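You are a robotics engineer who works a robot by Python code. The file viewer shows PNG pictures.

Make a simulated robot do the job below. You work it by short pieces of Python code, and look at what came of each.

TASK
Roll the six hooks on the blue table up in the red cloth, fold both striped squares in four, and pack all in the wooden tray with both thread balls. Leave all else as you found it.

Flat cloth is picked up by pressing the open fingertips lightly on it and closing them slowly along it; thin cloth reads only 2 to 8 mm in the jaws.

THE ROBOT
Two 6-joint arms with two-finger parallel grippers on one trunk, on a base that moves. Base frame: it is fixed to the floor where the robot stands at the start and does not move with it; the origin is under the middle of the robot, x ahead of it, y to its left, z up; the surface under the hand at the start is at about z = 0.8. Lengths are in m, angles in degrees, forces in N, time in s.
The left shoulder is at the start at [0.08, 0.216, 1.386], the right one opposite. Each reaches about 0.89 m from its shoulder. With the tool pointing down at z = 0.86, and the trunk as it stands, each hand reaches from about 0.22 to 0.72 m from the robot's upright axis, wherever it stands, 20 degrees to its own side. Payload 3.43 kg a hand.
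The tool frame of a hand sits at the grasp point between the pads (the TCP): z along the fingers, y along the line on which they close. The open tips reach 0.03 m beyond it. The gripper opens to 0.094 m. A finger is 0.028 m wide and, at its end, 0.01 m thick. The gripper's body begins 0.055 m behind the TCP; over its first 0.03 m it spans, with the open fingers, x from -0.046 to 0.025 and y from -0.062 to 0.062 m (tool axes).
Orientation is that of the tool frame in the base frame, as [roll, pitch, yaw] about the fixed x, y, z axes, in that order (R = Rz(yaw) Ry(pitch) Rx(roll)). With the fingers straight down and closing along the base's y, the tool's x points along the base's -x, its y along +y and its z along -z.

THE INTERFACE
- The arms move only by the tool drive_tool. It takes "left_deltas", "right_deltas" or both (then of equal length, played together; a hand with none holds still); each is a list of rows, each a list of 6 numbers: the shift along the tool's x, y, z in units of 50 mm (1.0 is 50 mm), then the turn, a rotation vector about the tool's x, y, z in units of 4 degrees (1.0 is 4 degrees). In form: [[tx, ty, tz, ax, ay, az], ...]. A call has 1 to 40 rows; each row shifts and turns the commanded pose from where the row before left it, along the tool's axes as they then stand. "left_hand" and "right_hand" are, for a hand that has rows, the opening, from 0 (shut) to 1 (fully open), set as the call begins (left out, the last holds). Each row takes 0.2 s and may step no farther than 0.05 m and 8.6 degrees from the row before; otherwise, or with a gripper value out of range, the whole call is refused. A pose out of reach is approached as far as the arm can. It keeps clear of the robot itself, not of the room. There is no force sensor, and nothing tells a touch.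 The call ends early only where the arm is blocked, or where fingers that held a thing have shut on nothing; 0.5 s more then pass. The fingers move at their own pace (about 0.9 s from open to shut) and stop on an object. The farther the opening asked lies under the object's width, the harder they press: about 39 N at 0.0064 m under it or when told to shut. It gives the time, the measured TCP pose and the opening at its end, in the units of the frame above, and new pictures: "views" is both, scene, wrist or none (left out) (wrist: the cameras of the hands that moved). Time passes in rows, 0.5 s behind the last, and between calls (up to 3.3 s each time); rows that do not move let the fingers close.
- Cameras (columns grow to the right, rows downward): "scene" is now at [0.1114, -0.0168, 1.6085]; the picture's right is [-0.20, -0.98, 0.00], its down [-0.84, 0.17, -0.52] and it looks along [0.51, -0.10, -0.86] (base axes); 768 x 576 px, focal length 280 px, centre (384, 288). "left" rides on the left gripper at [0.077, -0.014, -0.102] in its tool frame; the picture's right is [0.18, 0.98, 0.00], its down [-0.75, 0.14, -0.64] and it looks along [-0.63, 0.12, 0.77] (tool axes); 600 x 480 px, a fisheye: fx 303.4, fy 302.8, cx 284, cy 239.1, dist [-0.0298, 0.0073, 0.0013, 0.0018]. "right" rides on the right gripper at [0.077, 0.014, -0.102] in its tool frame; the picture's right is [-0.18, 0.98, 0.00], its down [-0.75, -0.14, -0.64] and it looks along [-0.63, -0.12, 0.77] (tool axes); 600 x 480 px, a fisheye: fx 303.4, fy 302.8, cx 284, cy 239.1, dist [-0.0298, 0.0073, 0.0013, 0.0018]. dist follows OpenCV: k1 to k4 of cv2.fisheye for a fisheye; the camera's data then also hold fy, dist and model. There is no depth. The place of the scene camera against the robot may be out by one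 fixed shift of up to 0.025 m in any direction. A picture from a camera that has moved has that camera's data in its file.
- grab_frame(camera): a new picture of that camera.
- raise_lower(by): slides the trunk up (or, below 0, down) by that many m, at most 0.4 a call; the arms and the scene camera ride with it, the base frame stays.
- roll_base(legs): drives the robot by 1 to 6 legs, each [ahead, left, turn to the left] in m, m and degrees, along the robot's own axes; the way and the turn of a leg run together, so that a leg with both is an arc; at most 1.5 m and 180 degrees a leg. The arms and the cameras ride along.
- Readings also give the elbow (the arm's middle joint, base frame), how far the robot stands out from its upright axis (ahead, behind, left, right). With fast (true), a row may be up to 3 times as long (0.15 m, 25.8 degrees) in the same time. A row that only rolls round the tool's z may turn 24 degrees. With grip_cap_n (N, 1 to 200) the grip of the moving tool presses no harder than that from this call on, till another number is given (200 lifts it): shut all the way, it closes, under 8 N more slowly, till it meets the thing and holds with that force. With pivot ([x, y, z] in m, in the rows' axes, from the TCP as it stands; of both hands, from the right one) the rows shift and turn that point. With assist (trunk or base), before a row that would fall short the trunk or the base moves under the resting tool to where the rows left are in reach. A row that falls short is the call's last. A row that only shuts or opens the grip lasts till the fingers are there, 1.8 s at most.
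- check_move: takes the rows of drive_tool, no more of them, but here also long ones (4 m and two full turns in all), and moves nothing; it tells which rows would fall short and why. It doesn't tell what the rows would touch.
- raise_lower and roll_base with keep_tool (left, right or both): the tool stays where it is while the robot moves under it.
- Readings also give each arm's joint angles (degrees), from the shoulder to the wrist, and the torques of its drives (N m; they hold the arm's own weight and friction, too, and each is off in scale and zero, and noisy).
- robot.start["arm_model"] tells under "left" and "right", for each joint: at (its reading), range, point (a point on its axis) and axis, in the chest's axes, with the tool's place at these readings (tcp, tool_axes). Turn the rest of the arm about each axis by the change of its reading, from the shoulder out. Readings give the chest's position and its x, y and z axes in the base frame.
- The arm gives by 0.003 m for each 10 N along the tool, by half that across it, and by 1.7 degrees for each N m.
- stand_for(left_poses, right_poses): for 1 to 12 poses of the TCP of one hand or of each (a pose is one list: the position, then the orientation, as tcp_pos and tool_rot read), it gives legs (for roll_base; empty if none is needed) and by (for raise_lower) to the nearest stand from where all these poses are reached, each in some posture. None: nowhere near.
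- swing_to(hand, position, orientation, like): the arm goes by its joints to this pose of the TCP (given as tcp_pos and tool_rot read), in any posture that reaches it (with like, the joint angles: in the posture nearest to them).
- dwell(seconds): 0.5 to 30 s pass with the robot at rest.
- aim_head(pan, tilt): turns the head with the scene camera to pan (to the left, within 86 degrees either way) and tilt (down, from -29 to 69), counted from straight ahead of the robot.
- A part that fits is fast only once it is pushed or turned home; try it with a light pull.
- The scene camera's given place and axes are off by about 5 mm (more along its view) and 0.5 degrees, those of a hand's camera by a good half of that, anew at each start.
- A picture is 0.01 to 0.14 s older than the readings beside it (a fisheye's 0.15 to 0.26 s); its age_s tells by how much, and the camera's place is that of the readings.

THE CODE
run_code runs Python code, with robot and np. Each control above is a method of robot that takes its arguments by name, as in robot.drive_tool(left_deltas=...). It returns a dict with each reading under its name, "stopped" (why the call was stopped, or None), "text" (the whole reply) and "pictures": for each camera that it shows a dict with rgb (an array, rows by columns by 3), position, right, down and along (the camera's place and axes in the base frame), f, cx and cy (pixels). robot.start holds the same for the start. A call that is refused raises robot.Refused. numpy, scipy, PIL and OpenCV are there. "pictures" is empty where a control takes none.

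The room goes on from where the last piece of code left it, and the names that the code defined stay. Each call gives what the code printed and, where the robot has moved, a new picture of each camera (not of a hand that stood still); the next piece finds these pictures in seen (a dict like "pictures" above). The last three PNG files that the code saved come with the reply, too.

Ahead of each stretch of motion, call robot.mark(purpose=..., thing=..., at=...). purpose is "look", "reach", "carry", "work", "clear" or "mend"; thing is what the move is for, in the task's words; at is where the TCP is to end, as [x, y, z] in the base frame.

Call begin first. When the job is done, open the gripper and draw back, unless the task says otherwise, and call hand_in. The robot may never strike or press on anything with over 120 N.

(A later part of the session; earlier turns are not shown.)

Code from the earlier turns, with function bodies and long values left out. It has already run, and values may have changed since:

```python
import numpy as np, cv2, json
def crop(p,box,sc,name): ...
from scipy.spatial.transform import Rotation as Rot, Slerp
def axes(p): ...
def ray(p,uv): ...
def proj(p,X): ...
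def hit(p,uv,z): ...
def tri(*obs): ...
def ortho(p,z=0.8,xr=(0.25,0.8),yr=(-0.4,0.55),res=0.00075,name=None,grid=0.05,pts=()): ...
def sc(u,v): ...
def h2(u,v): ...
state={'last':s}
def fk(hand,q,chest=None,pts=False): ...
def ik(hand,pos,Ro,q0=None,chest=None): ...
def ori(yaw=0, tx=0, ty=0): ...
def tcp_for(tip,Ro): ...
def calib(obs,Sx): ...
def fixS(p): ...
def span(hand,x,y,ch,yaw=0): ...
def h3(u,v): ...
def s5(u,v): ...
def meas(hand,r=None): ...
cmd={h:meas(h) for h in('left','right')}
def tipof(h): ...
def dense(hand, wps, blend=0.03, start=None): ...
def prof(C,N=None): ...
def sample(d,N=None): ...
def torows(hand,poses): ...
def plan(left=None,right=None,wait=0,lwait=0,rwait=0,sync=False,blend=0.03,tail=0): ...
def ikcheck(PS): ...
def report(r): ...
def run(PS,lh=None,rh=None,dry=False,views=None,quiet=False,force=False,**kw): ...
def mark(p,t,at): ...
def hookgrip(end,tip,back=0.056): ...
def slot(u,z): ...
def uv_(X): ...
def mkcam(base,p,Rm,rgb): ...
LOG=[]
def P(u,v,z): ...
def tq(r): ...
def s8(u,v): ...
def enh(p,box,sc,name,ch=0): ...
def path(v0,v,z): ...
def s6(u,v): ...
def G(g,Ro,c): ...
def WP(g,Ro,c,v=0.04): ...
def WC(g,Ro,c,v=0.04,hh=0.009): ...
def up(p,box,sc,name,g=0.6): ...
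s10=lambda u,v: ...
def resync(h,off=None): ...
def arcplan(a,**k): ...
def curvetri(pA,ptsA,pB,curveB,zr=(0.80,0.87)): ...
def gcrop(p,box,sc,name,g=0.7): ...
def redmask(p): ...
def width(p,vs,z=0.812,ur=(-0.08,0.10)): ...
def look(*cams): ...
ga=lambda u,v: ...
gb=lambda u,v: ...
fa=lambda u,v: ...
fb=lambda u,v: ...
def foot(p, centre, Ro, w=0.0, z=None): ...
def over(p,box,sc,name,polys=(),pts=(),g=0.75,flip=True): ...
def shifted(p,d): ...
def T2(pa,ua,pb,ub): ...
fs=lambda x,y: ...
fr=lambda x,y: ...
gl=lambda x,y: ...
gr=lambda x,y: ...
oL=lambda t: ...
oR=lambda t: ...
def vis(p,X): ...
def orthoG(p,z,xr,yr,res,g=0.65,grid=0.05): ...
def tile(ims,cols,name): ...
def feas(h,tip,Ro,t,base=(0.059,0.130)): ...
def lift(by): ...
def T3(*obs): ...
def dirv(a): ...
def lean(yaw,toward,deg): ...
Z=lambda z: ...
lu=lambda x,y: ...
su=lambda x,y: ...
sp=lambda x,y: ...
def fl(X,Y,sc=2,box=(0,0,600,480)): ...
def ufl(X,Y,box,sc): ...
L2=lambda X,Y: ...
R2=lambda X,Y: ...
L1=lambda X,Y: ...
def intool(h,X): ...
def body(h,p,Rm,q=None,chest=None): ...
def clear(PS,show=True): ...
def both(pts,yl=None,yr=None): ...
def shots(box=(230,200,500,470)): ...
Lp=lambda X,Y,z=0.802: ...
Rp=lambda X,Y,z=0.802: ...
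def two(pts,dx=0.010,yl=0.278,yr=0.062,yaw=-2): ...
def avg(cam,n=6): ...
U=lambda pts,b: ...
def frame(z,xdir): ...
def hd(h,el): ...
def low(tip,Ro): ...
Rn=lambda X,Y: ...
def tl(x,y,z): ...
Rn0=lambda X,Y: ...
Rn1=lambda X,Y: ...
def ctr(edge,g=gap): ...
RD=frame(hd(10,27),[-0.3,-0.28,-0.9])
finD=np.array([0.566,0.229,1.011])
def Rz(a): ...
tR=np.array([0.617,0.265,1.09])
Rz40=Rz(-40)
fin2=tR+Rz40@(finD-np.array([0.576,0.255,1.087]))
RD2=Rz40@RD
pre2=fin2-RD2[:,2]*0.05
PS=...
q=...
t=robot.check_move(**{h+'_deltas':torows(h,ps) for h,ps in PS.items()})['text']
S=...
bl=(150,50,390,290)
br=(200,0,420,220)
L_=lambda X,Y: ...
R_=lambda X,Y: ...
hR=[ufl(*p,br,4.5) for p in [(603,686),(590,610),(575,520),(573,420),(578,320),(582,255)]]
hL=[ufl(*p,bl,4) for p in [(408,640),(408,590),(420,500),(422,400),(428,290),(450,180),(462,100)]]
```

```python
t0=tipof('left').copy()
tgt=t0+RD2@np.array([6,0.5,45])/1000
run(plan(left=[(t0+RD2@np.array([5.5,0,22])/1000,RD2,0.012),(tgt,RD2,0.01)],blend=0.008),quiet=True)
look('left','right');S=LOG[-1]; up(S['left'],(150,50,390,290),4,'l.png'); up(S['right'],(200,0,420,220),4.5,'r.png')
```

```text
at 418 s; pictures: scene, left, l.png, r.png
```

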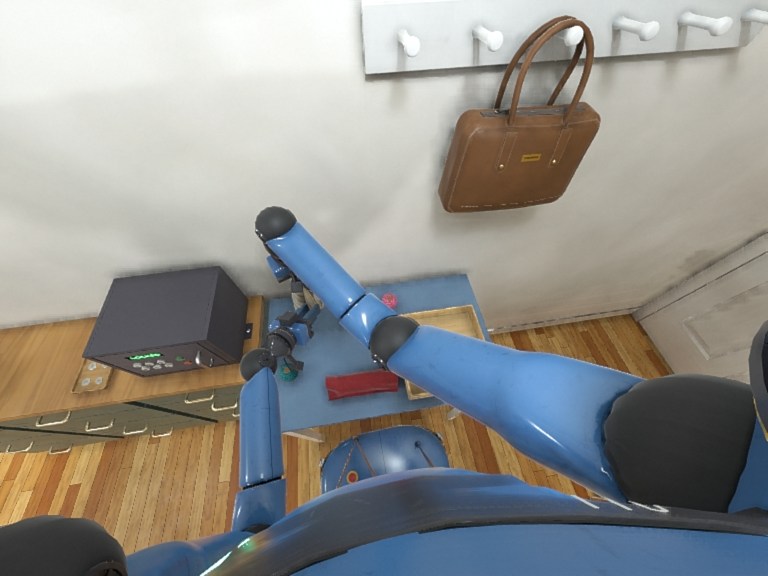

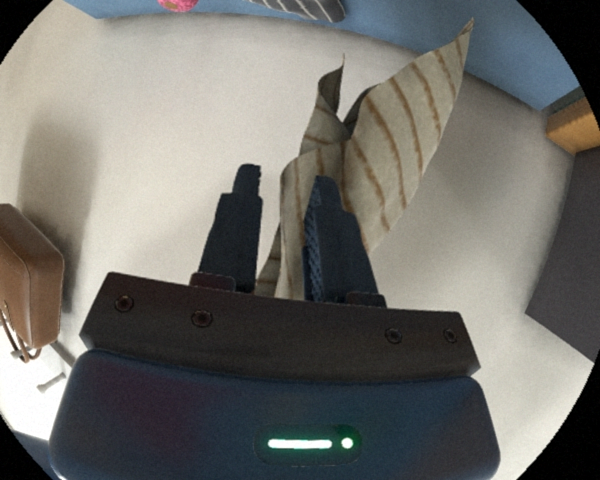

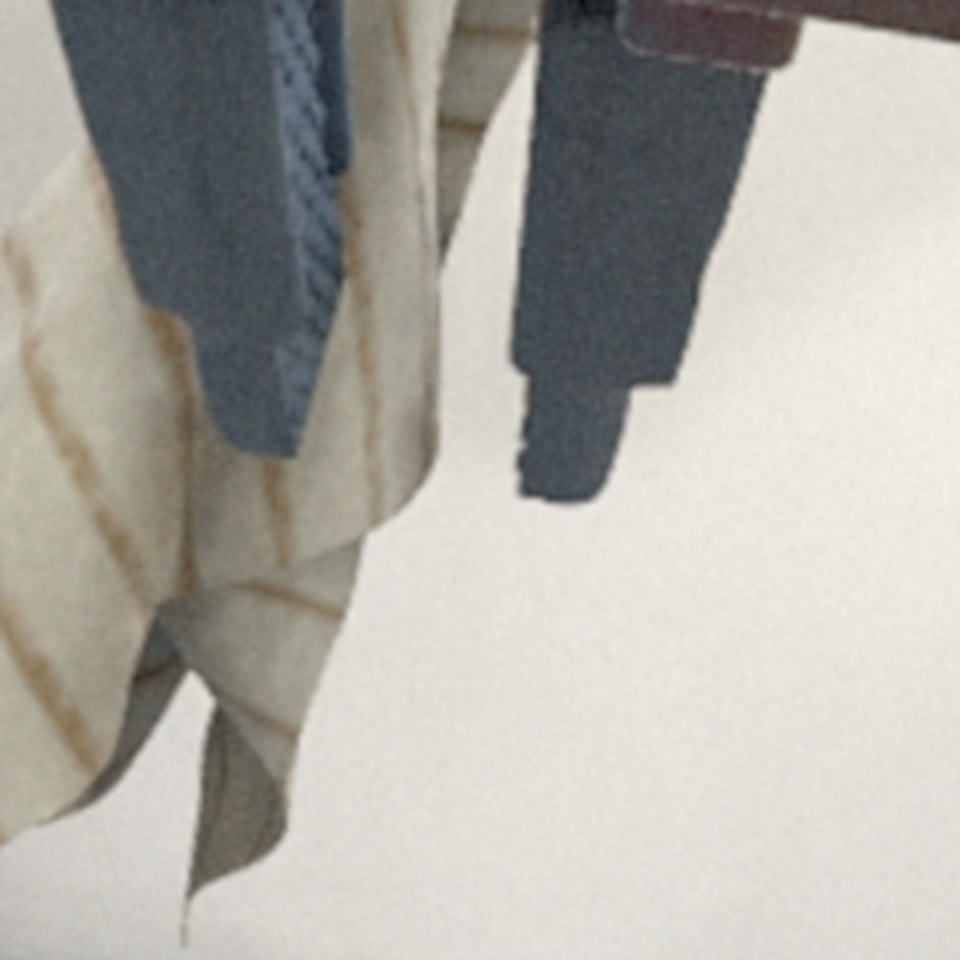

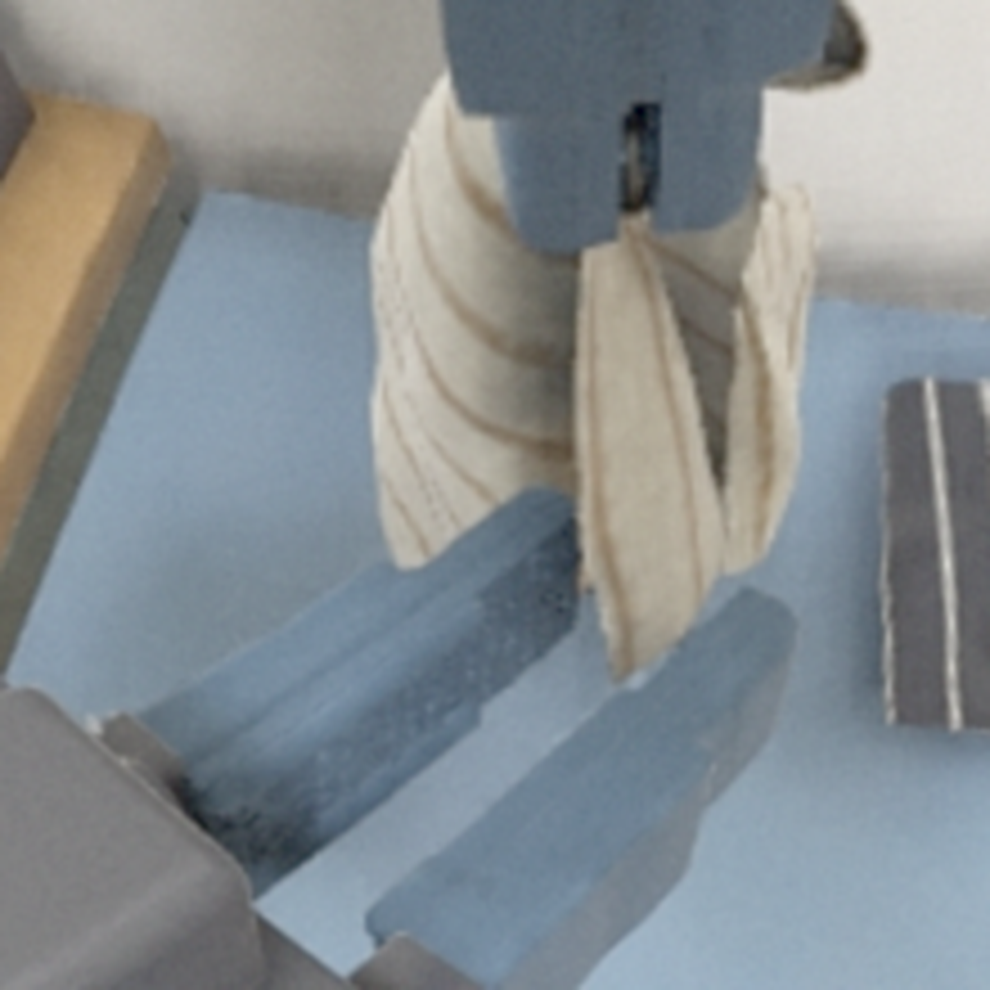

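```python
mark('work','beige striped square',tgt)
run(plan(left=[],wait=1),lh=0,grip_cap_n=20)
if state['last']['left_grip_width']>0.001:
    run(plan(right=[],wait=1),rh=0,grip_cap_n=4)
    dv=tipof('left')-tipof('right');dv/=np.linalg.norm(dv)
    mark('work','beige striped square',tgt+dv*0.025)
    run(plan(left=[(tgt+dv*0.025,RD2,0.005)],tail=1))
look('left','right','scene');S=LOG[-1]; up(S['left'],(150,50,390,290),4,'l.png'); up(S['right'],(200,0,420,220),4.5,'r.png')
```

```text
1 rows
left tip [0.5869 0.2554 1.0115] err mm [1.  1.  0.6] deg 0.2 w 0.0017 q [3.0, -14.0, 0.0, 105.9, 45.3, -43.0, -39.9]
right tip [0.6167 0.2655 1.0914] err mm [-2.3  0.3  0.4] deg 0.2 w 0.0022 q [-36.6, 40.1, 0.0, 69.7, -0.7, -105.1, 16.3]
t 419.3 stopped None chest [0.0596, 0.1302, 1.5062]
1 rows
left tip [0.5869 0.2554 1.0115] err mm [1.  1.  0.6] deg 0.2 w 0.0017 q [3.0, -14.0, 0.0, 105.9, 45.3, -43.0, -39.9]
right tip [0.6168 0.2655 1.0915] err mm [-2.3  0.3  0.5] deg 0.3 w 0.0022 q [-36.6, 40.1, 0.0, 69.7, -0.7, -105.1, 16.3]
t 419.6 stopped None chest [0.0595, 0.1302, 1.5062]
8 rows
left tip [0.5808 0.2535 0.9949] err mm [4.  2.2 6.5] deg 1.0 w 0.0017 q [2.5, -15.0, 0.0, 103.0, 49.0, -39.1, -44.3]
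right tip [0.6129 0.2639 1.0844] err mm [-5.7 -1.  -6.6] deg 0.9 w 0.0022 q [-36.6, 39.9, 0.0, 68.8, -0.5, -105.1, 16.4]
t 421.3 stopped None chest [0.0595, 0.1302, 1.5062]
at 422 s; pictures: scene, right, left, l.png, r.png
```

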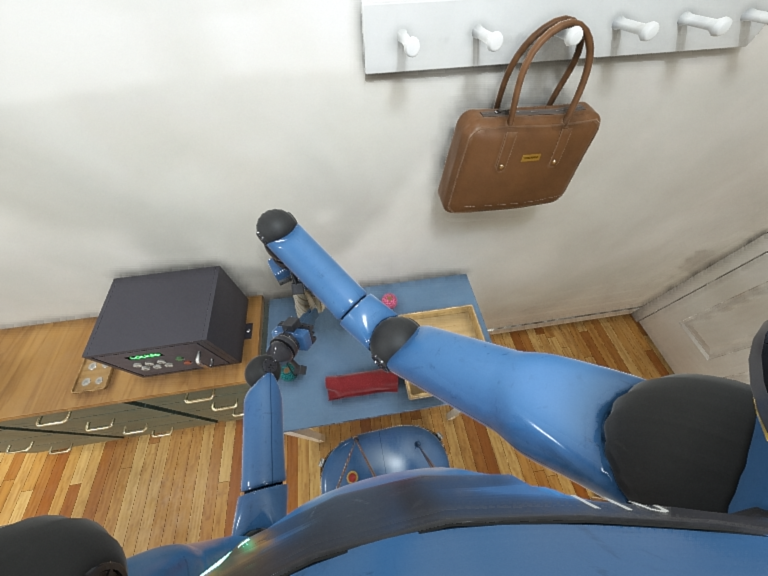

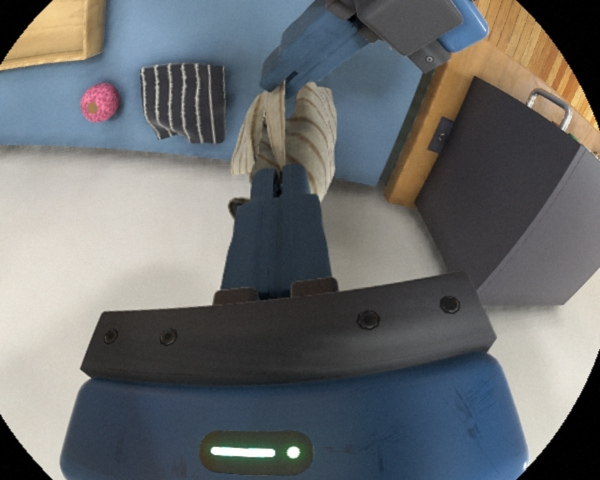

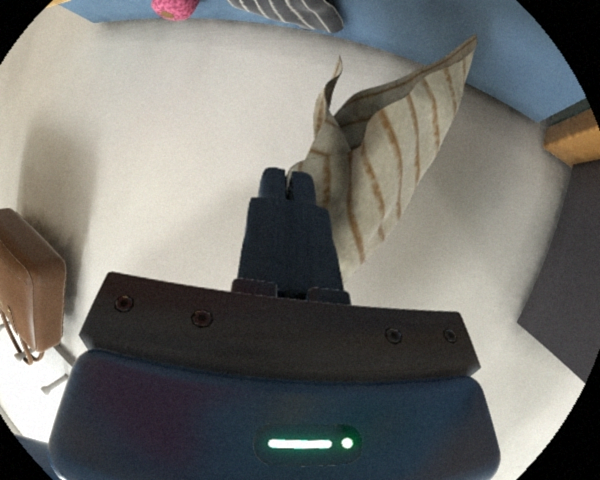

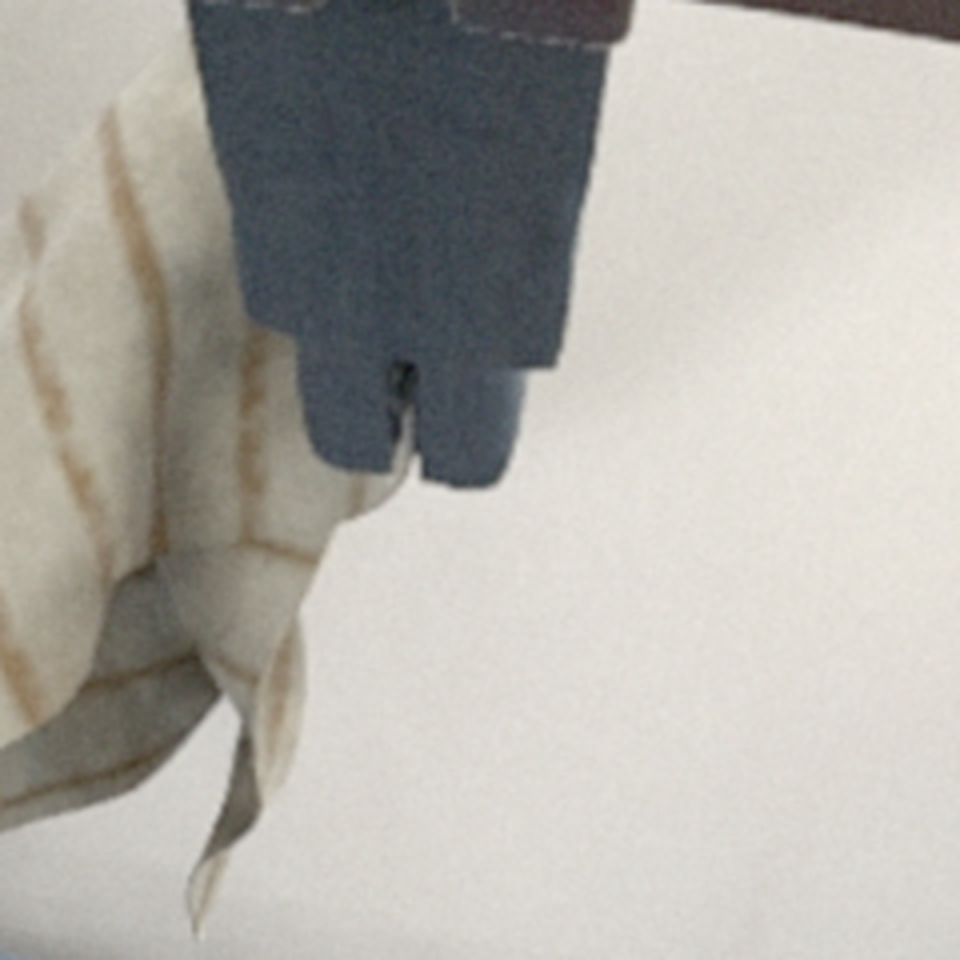

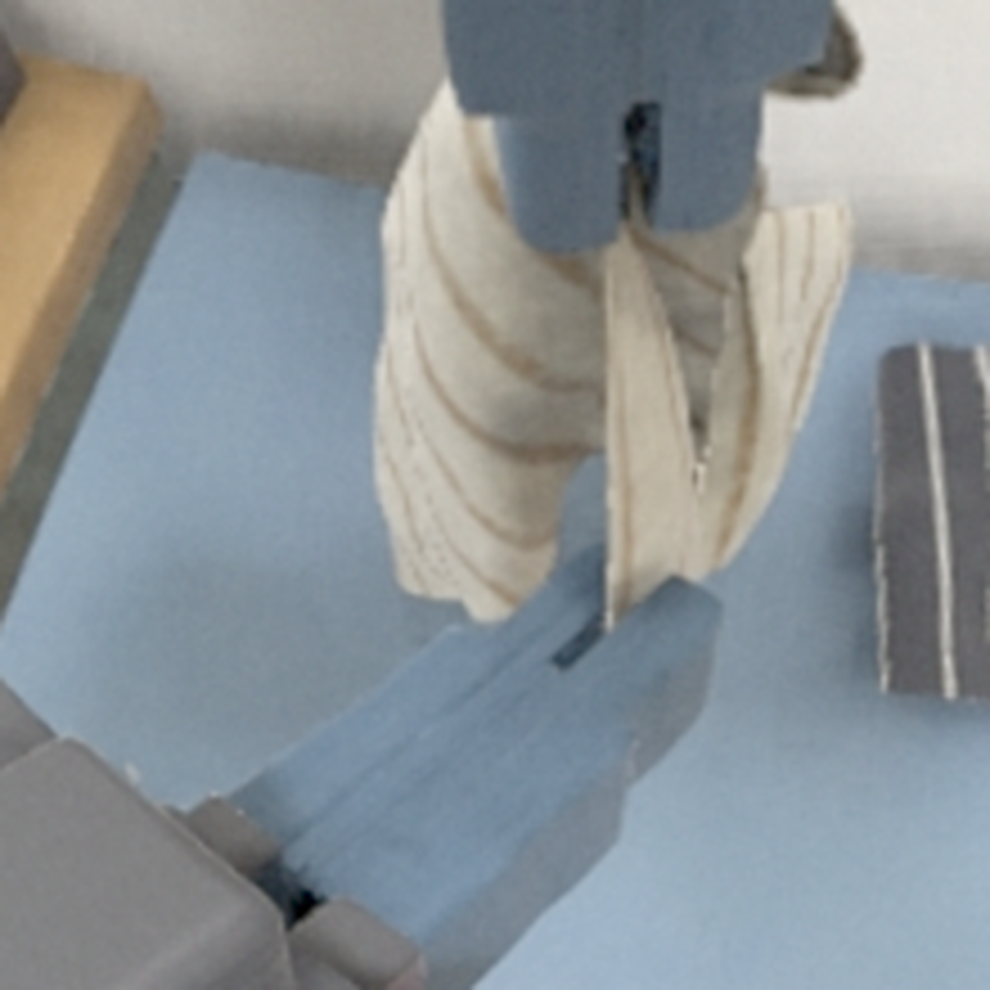

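```python
mark('mend','beige striped square',[0.655,0.285,1.095])
run(plan(left=[(tgt+[0,0,0.004],RD2,0.012)]),quiet=True)
RW=lean(32,212,52)
PS=plan(right=[([0.62,0.255,1.105],ori(20,-5,-3),0.008),([0.60,0.15,1.10],ori(24,-14,-12),0.035),([0.535,0.135,1.0],RW,0.035)],
        left=[([0.60,0.272,1.045],lean(-35,150,42),0.02),([0.655,0.287,1.098],ori(-45,-5,0),0.02)],wait=1,lwait=5,tail=2,blend=0.025)
t=robot.check_move(**{h+'_deltas':torows(h,ps) for h,ps in PS.items()})['text'];print(t,clear(PS),ikcheck(PS))
```

```text
(0, np.float64(0.055), 'finger', 'finger', np.float64(0.084))
(2, np.float64(0.063), 'finger', 'finger', np.float64(0.092))
(4, np.float64(0.071), 'finger', 'finger', np.float64(0.099))
(6, np.float64(0.095), 'body', 'body', np.float64(0.127))
(8, np.float64(0.056), 'body', 'body', np.float64(0.127))
(10, np.float64(0.095), 'body', 'body', np.float64(0.158))
(12, np.float64(0.141), 'body', 'body', np.float64(0.187))
(14, np.float64(0.159), 'fore', 'body', np.float64(0.211))
(16, np.float64(0.157), 'fore', 'body', np.float64(0.217))
every row is in reach (0, np.float64(0.055), 'finger', 'finger', np.float64(0.084)) True
at 423 s; pictures: scene, right, left
```

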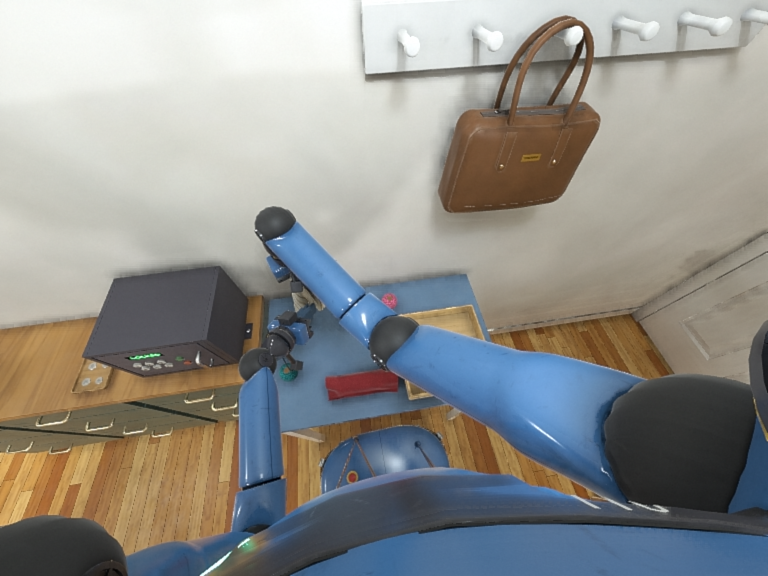

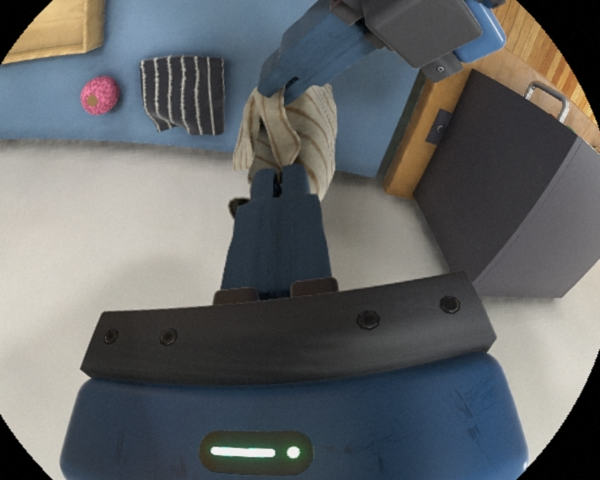

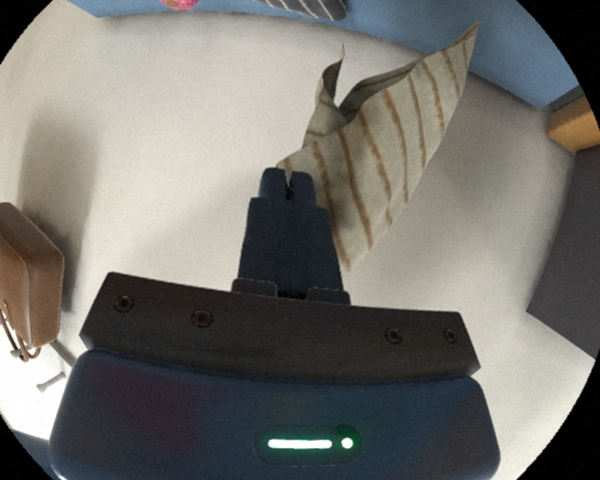

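```python
run(PS,rh=0.03,grip_cap_n=20)
S=shots(); up(S['left'],(0,0,600,480),2,'l.png'); up(S['right'],(0,0,600,480),2,'r.png')
```

```text
18 rows
left tip [0.6549 0.288  1.0987] err mm [-0.2  1.   0.7] deg 0.2 w 0.0017 q [-6.7, 28.4, 0.0, 91.8, -0.8, -115.1, -38.6]
right tip [0.533  0.1354 1.0004] err mm [-2.1  0.4  0.4] deg 0.1 w 0.0302 q [-27.4, -14.2, 0.0, 110.7, 5.0, -44.7, -6.4]
t 427.4 stopped None chest [0.059, 0.1303, 1.5062]
at 428 s; pictures: scene, right, left, s.png, l.png, r.png
```

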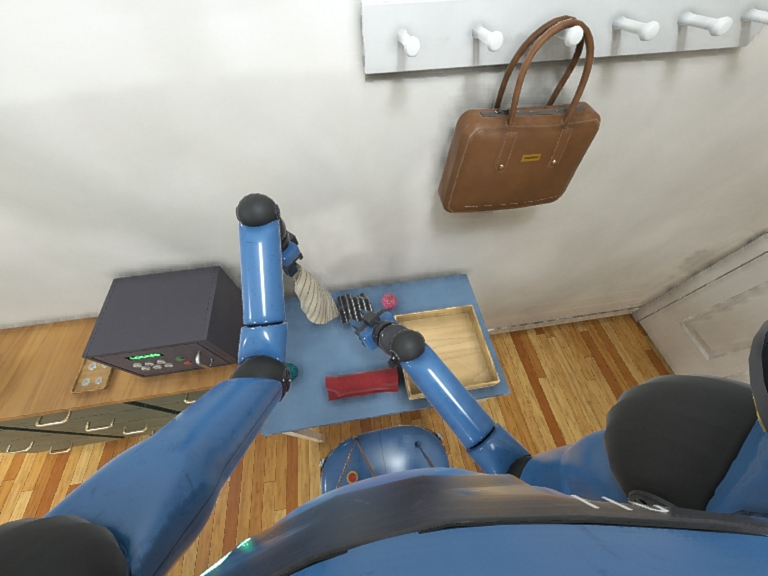

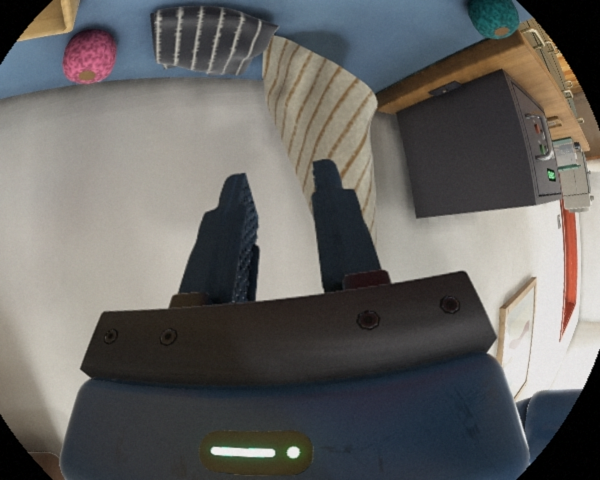

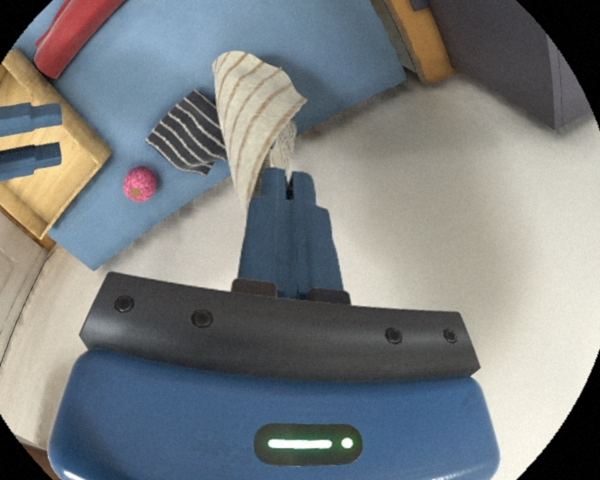

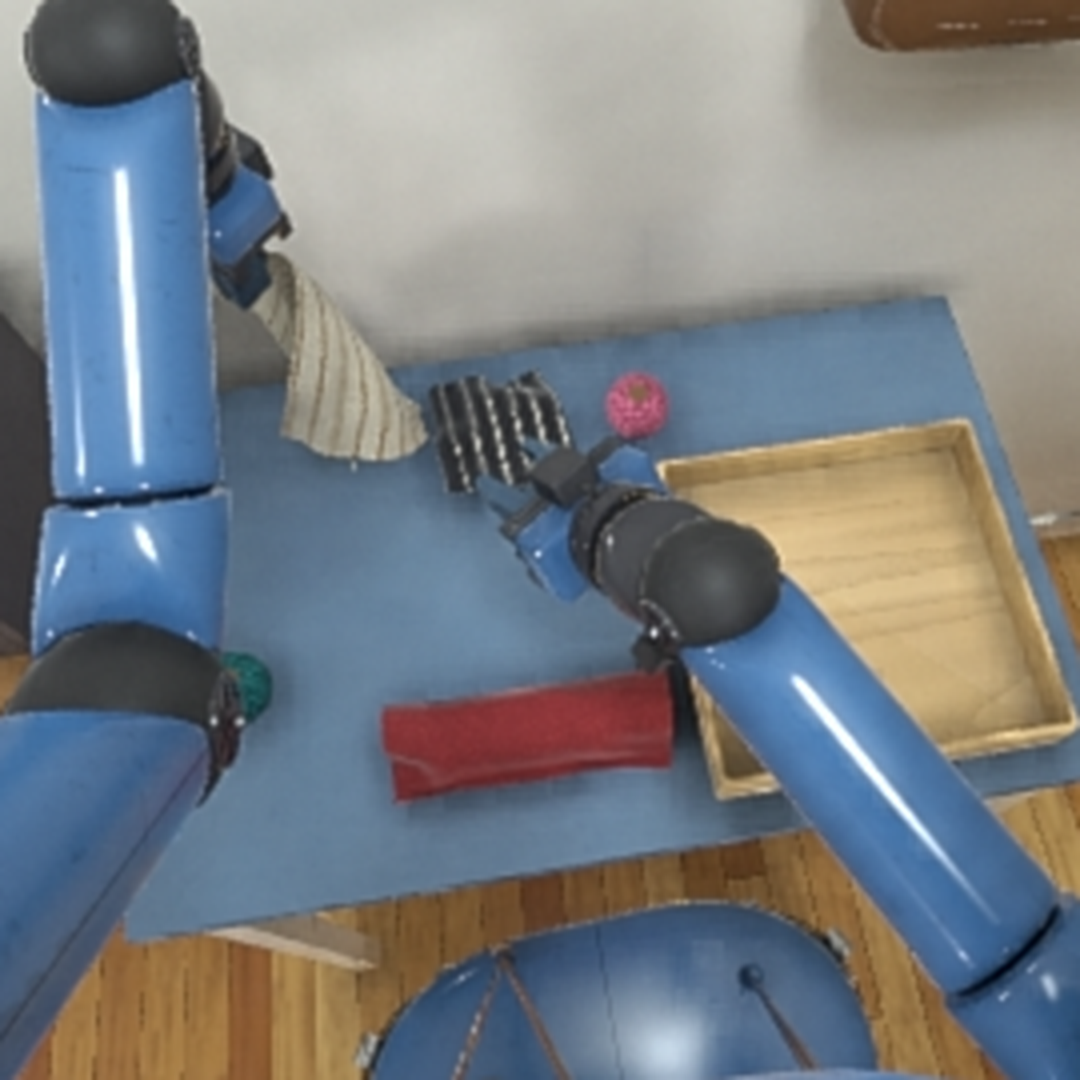

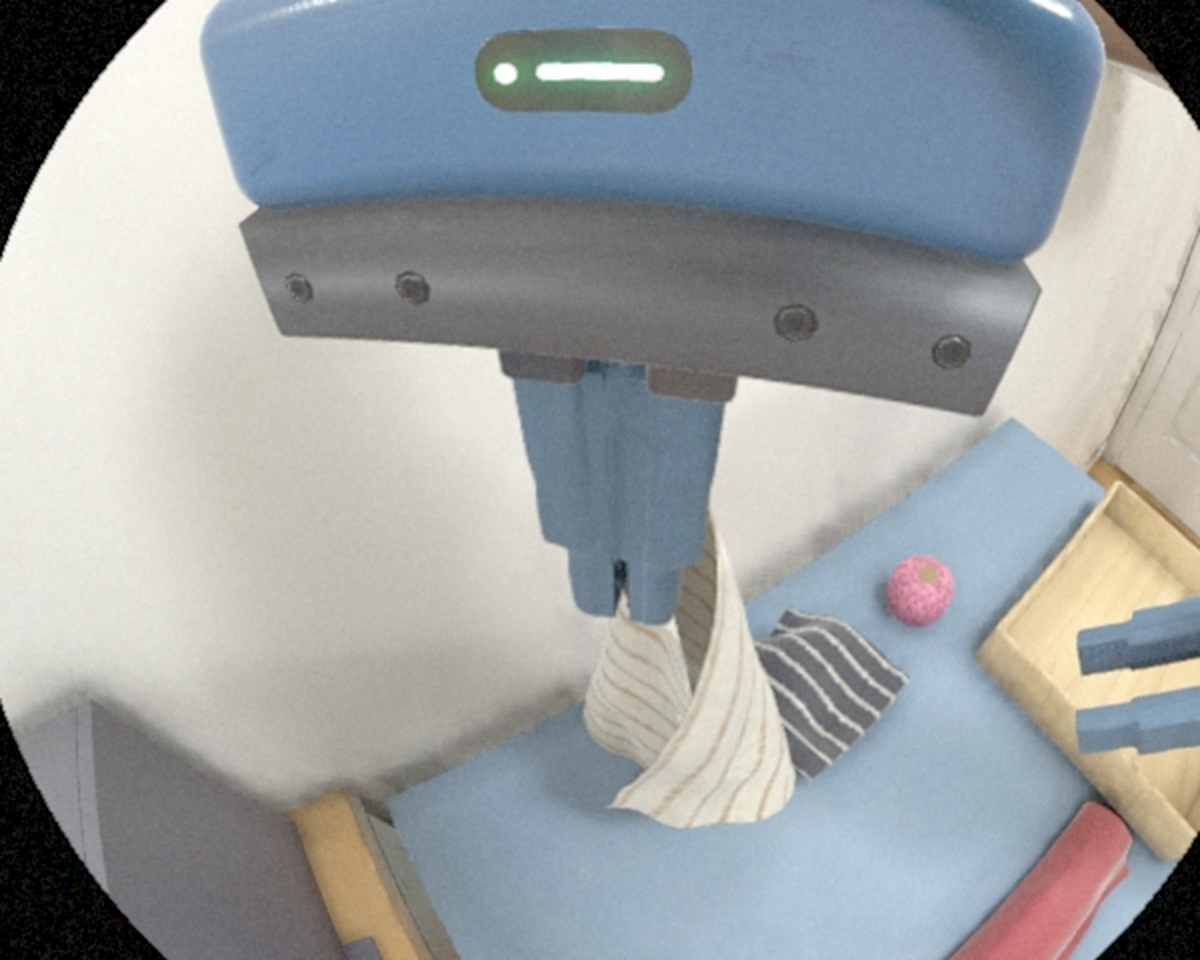

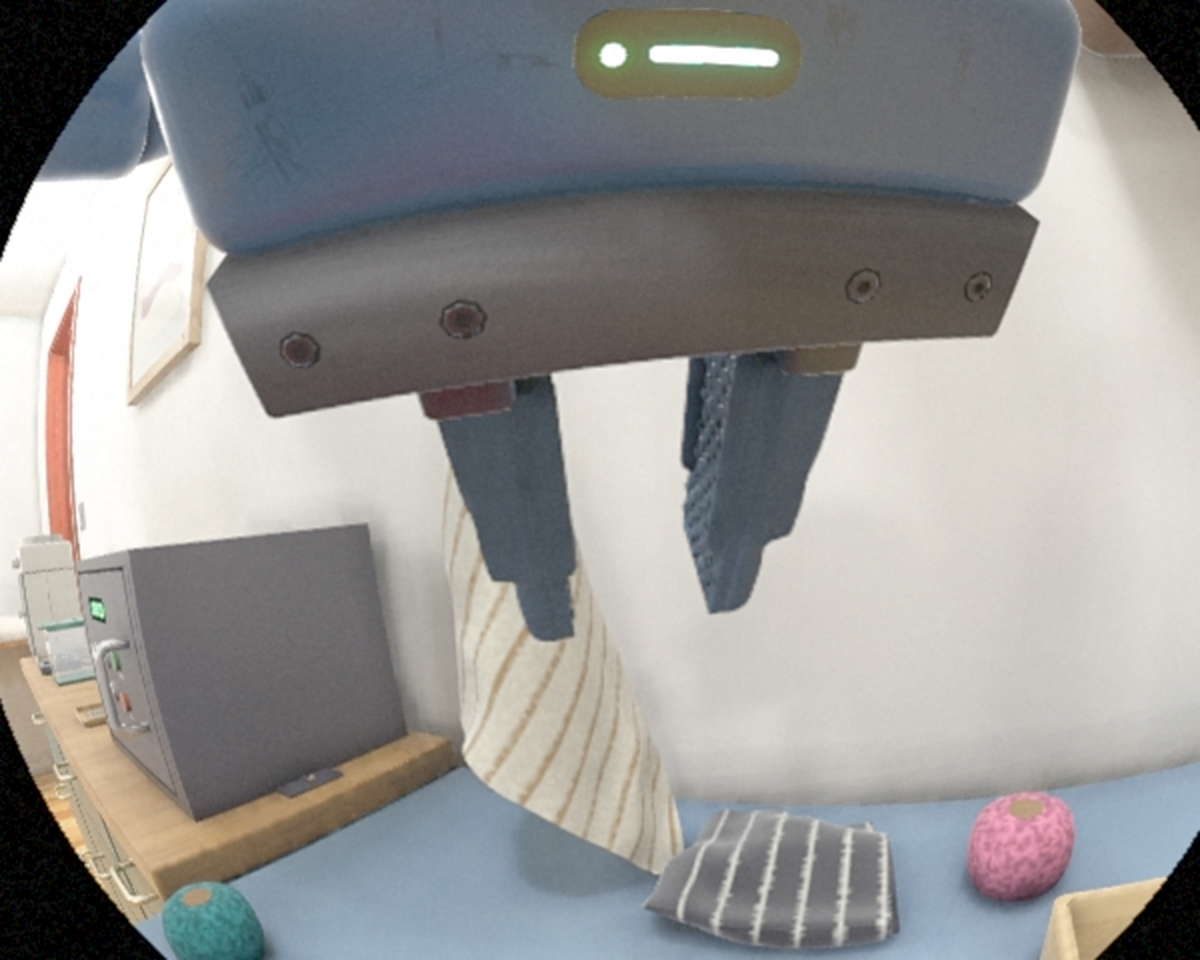

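```python
Sc=fixS(S['scene'])
sc_=lambda X,Y:(Sc,(230+X/4-.5,200+Y/4-.5))
print('E',T3((S['left'],fl(610,807)),(S['right'],fl(462,750))),T3((S['left'],fl(610,807)),sc_(282,435)))
print('G',T3((S['right'],fl(660,875)),sc_(427,437)))
up(S['left'],(200,35,320,195),7,'l.png',g=0.9); up(S['right'],(250,25,400,265),4.5,'r.png',g=0.9)
```

```text
E (array([0.6537, 0.3177, 0.884 ]), array([8.5, 8.5])) (array([0.6554, 0.3151, 0.8982]), array([2.6, 2.6]))
G (array([0.6799, 0.2124, 0.7906]), array([6.3, 6.3]))
at 428 s; pictures: l.png, r.png
```

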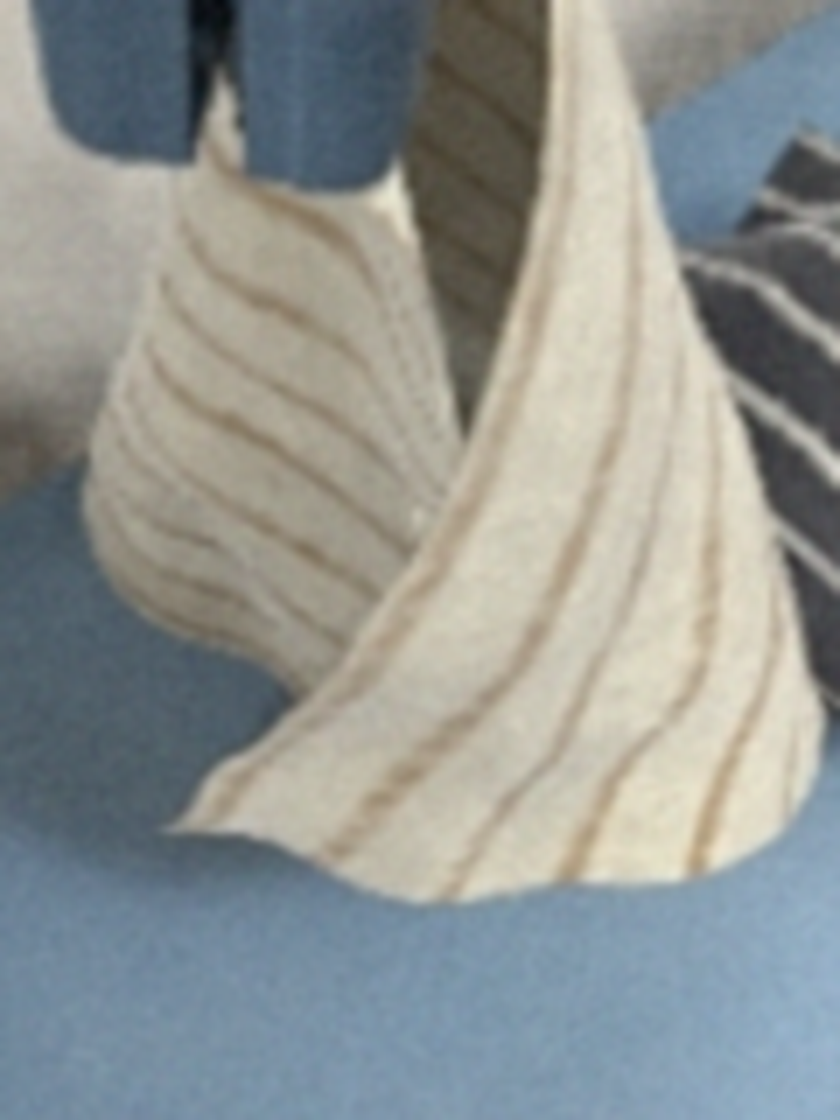

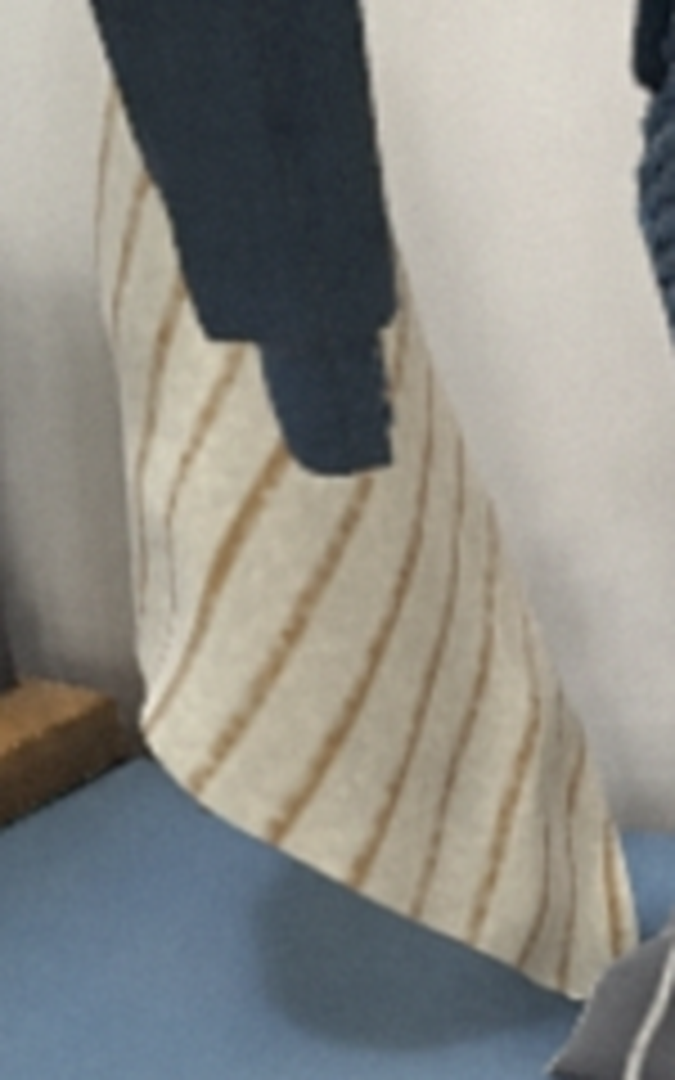

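```python
RW=lean(20,200,62)
PS=plan(left=[([0.66,0.292,1.135],ori(-30,-14,0),0.015),([0.665,0.292,1.137],ori(100,-14,1))],right=[([0.578,0.238,0.972],RW,0.02)],rwait=13,tail=3,blend=0.005)
t=robot.check_move(**{h+'_deltas':torows(h,ps) for h,ps in PS.items()})['text'];print(t,clear(PS,False),ikcheck(PS))
if 'every row' in t:
    mark('reach','beige striped square',[0.645,0.267,0.935])
    run(PS)
    S=shots(); up(S['left'],(100,0,400,260),4,'l.png',g=0.8); up(S['right'],(150,0,450,300),3.5,'r.png',g=0.8)
```

```text
every row is in reach (19, np.float64(0.103), 'fore', 'fore', np.float64(0.194)) True
23 rows
left tip [0.6657 0.2928 1.1379] err mm [0.7 0.6 0.9] deg 0.3 w 0.0017 q [-6.1, 27.1, 0.0, 100.7, -0.9, -113.7, 105.7]
right tip [0.5763 0.2378 0.9723] err mm [-1.7 -0.3  0.3] deg 0.2 w 0.0302 q [-46.1, -0.2, 0.0, 85.9, -43.5, -34.1, 51.0]
t 436.1 stopped None chest [0.0594, 0.1299, 1.5062]
at 437 s; pictures: scene, right, left, s.png, l.png, r.png
```

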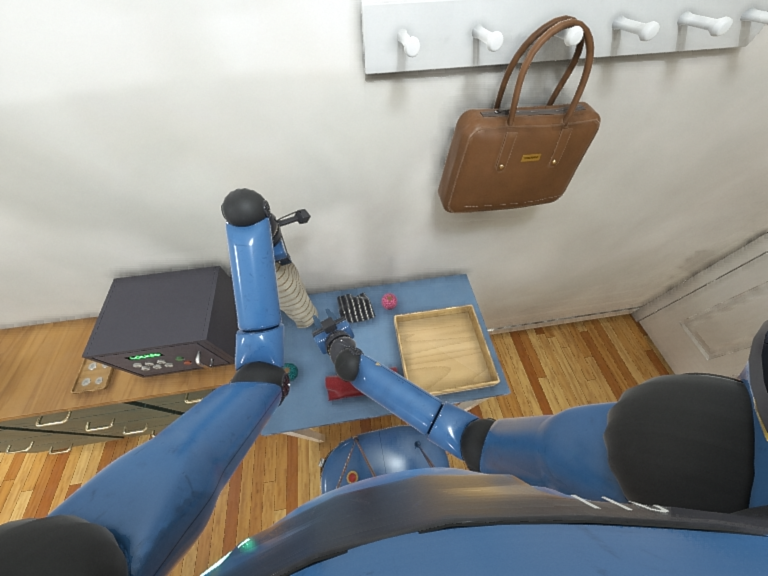

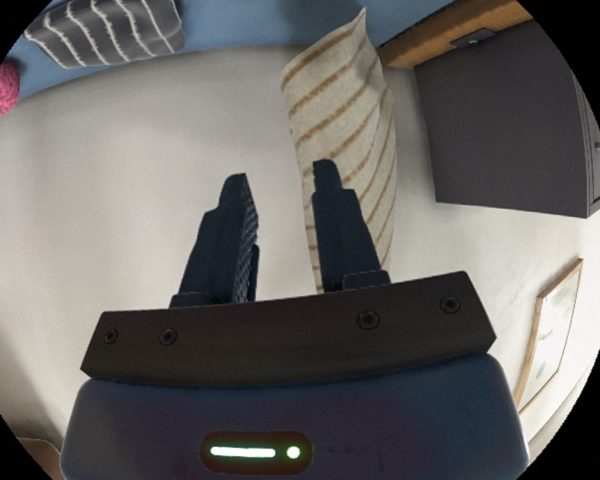

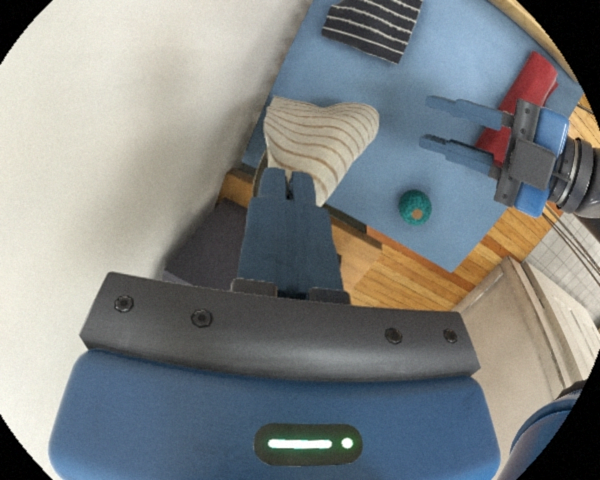

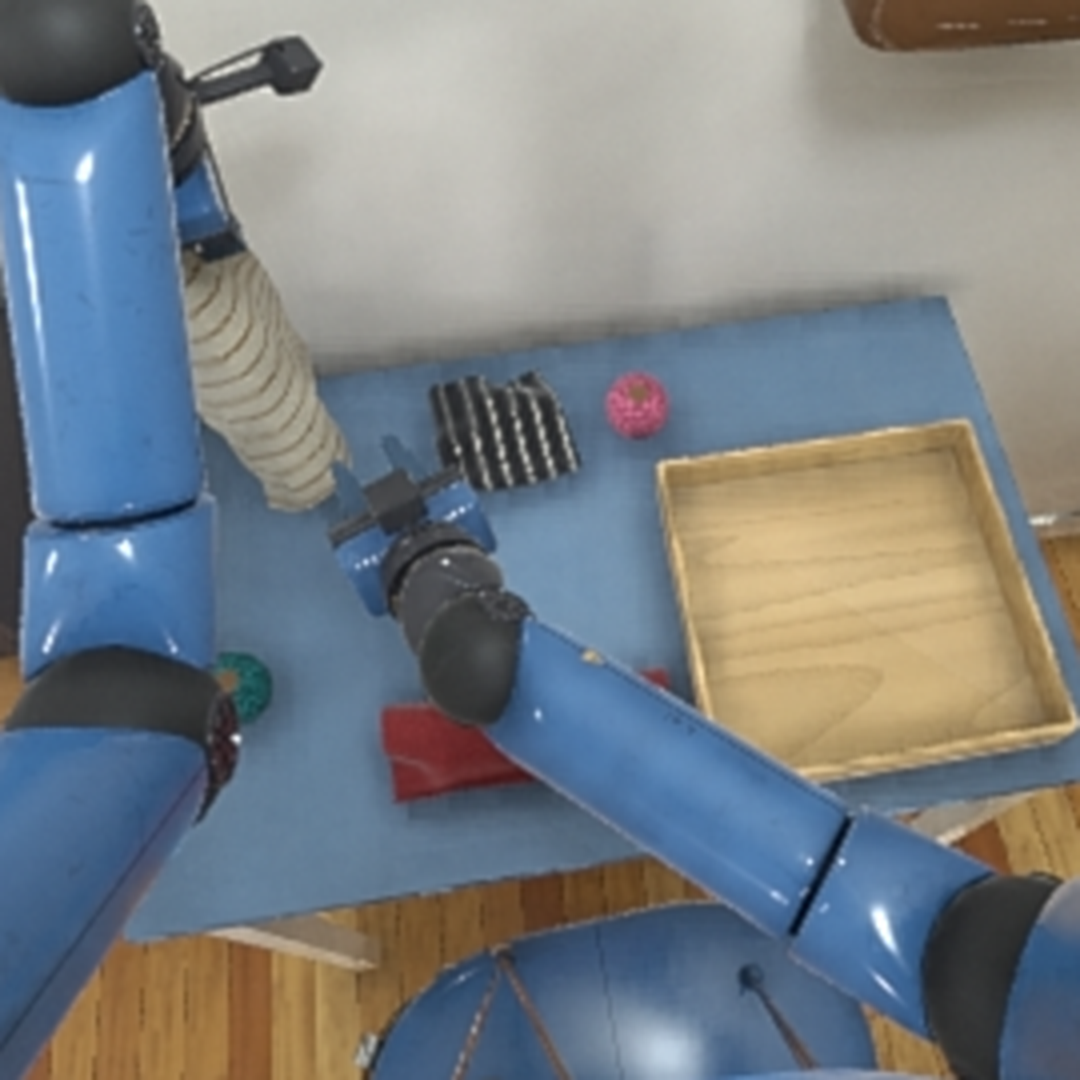

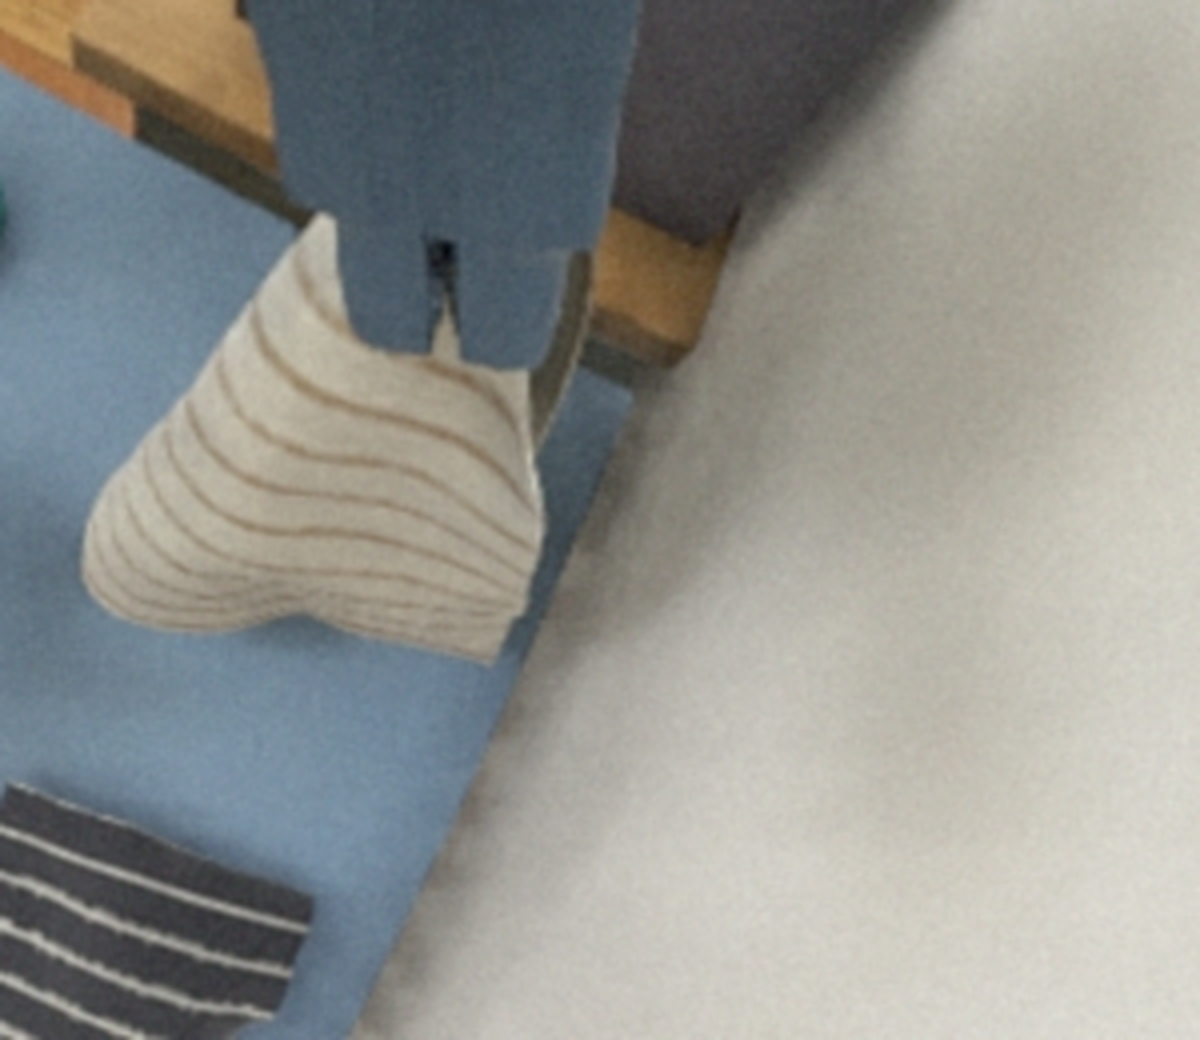

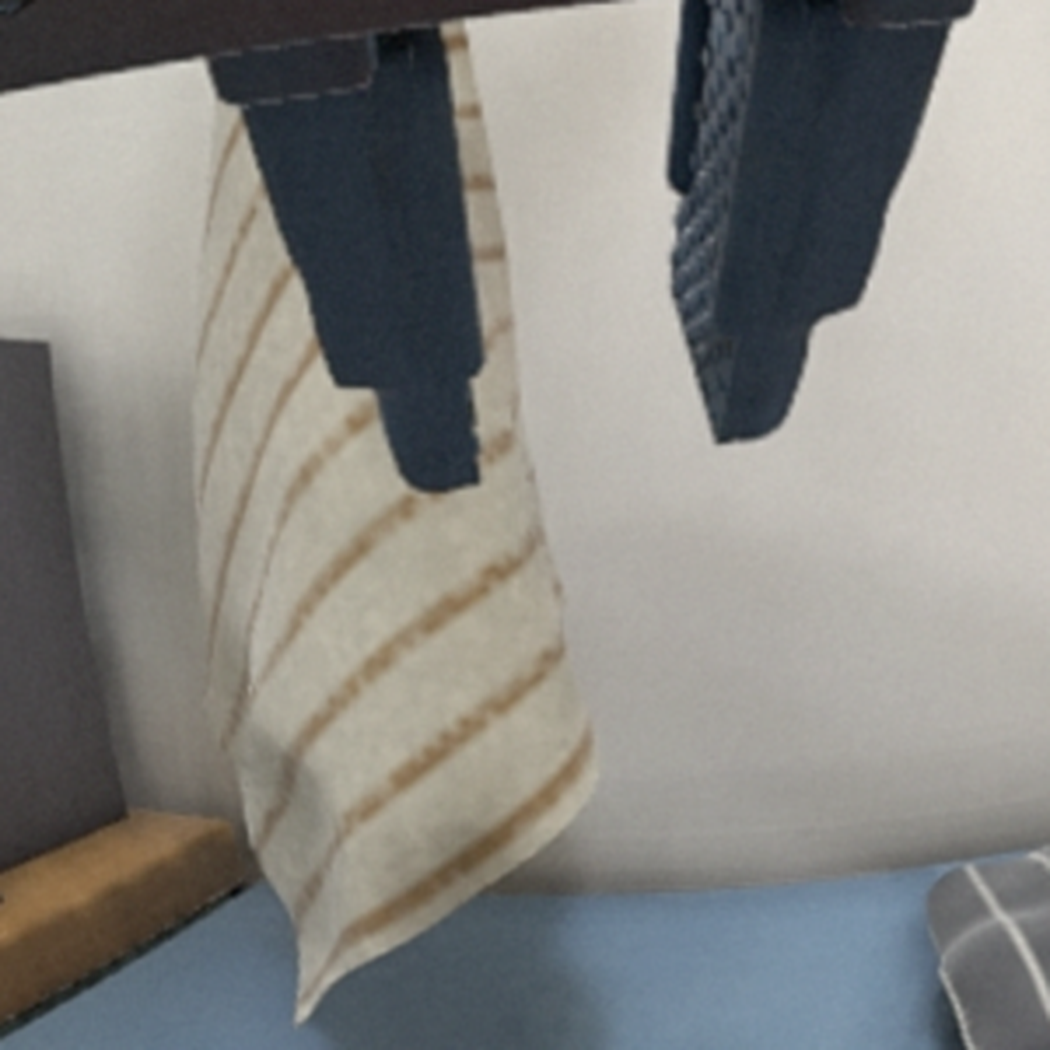

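```python
def rollto(h,deg,rate=12,tail=3):
    p,Rm=cmd[h]; n=int(np.ceil(abs(deg)/rate))+2
    w=np.r_[0.35,0.7,np.ones(n-4),0.7,0.35] if n>4 else np.ones(n); a=np.cumsum(w)/w.sum()*deg
    ps=[(p,Rm@Rot.from_euler('z',-x,degrees=True).as_matrix()) for x in a]
    return {h:ps+[ps[-1]]*tail}
PS=rollto('left',-170)
print(np.round(PS['left'][-1][1]-ori(-70,-14,1),3))
mark('work','beige striped square',tipof('left'))
run(PS)
S=shots(); up(S['left'],(100,0,400,260),4,'l.png',g=0.8); up(S['right'],(150,0,450,300),3.5,'r.png',g=0.8)
```

```text
[[ 0.  0.  0.]
 [ 0. -0.  0.]
 [ 0.  0. -0.]]
20 rows
left tip [0.6655 0.2928 1.1375] err mm [0.5 0.8 0.5] deg 0.2 w 0.0017 q [-6.0, 27.1, 0.0, 100.8, -0.5, -113.7, -64.1]
right tip [0.5765 0.2378 0.9721] err mm [-1.5 -0.3  0.1] deg 0.2 w 0.0302 q [-46.1, -0.3, 0.0, 85.9, -43.4, -34.1, 51.0]
t 440.8 stopped None chest [0.0597, 0.1301, 1.5062]
at 441 s; pictures: scene, left, s.png, l.png, r.png
```

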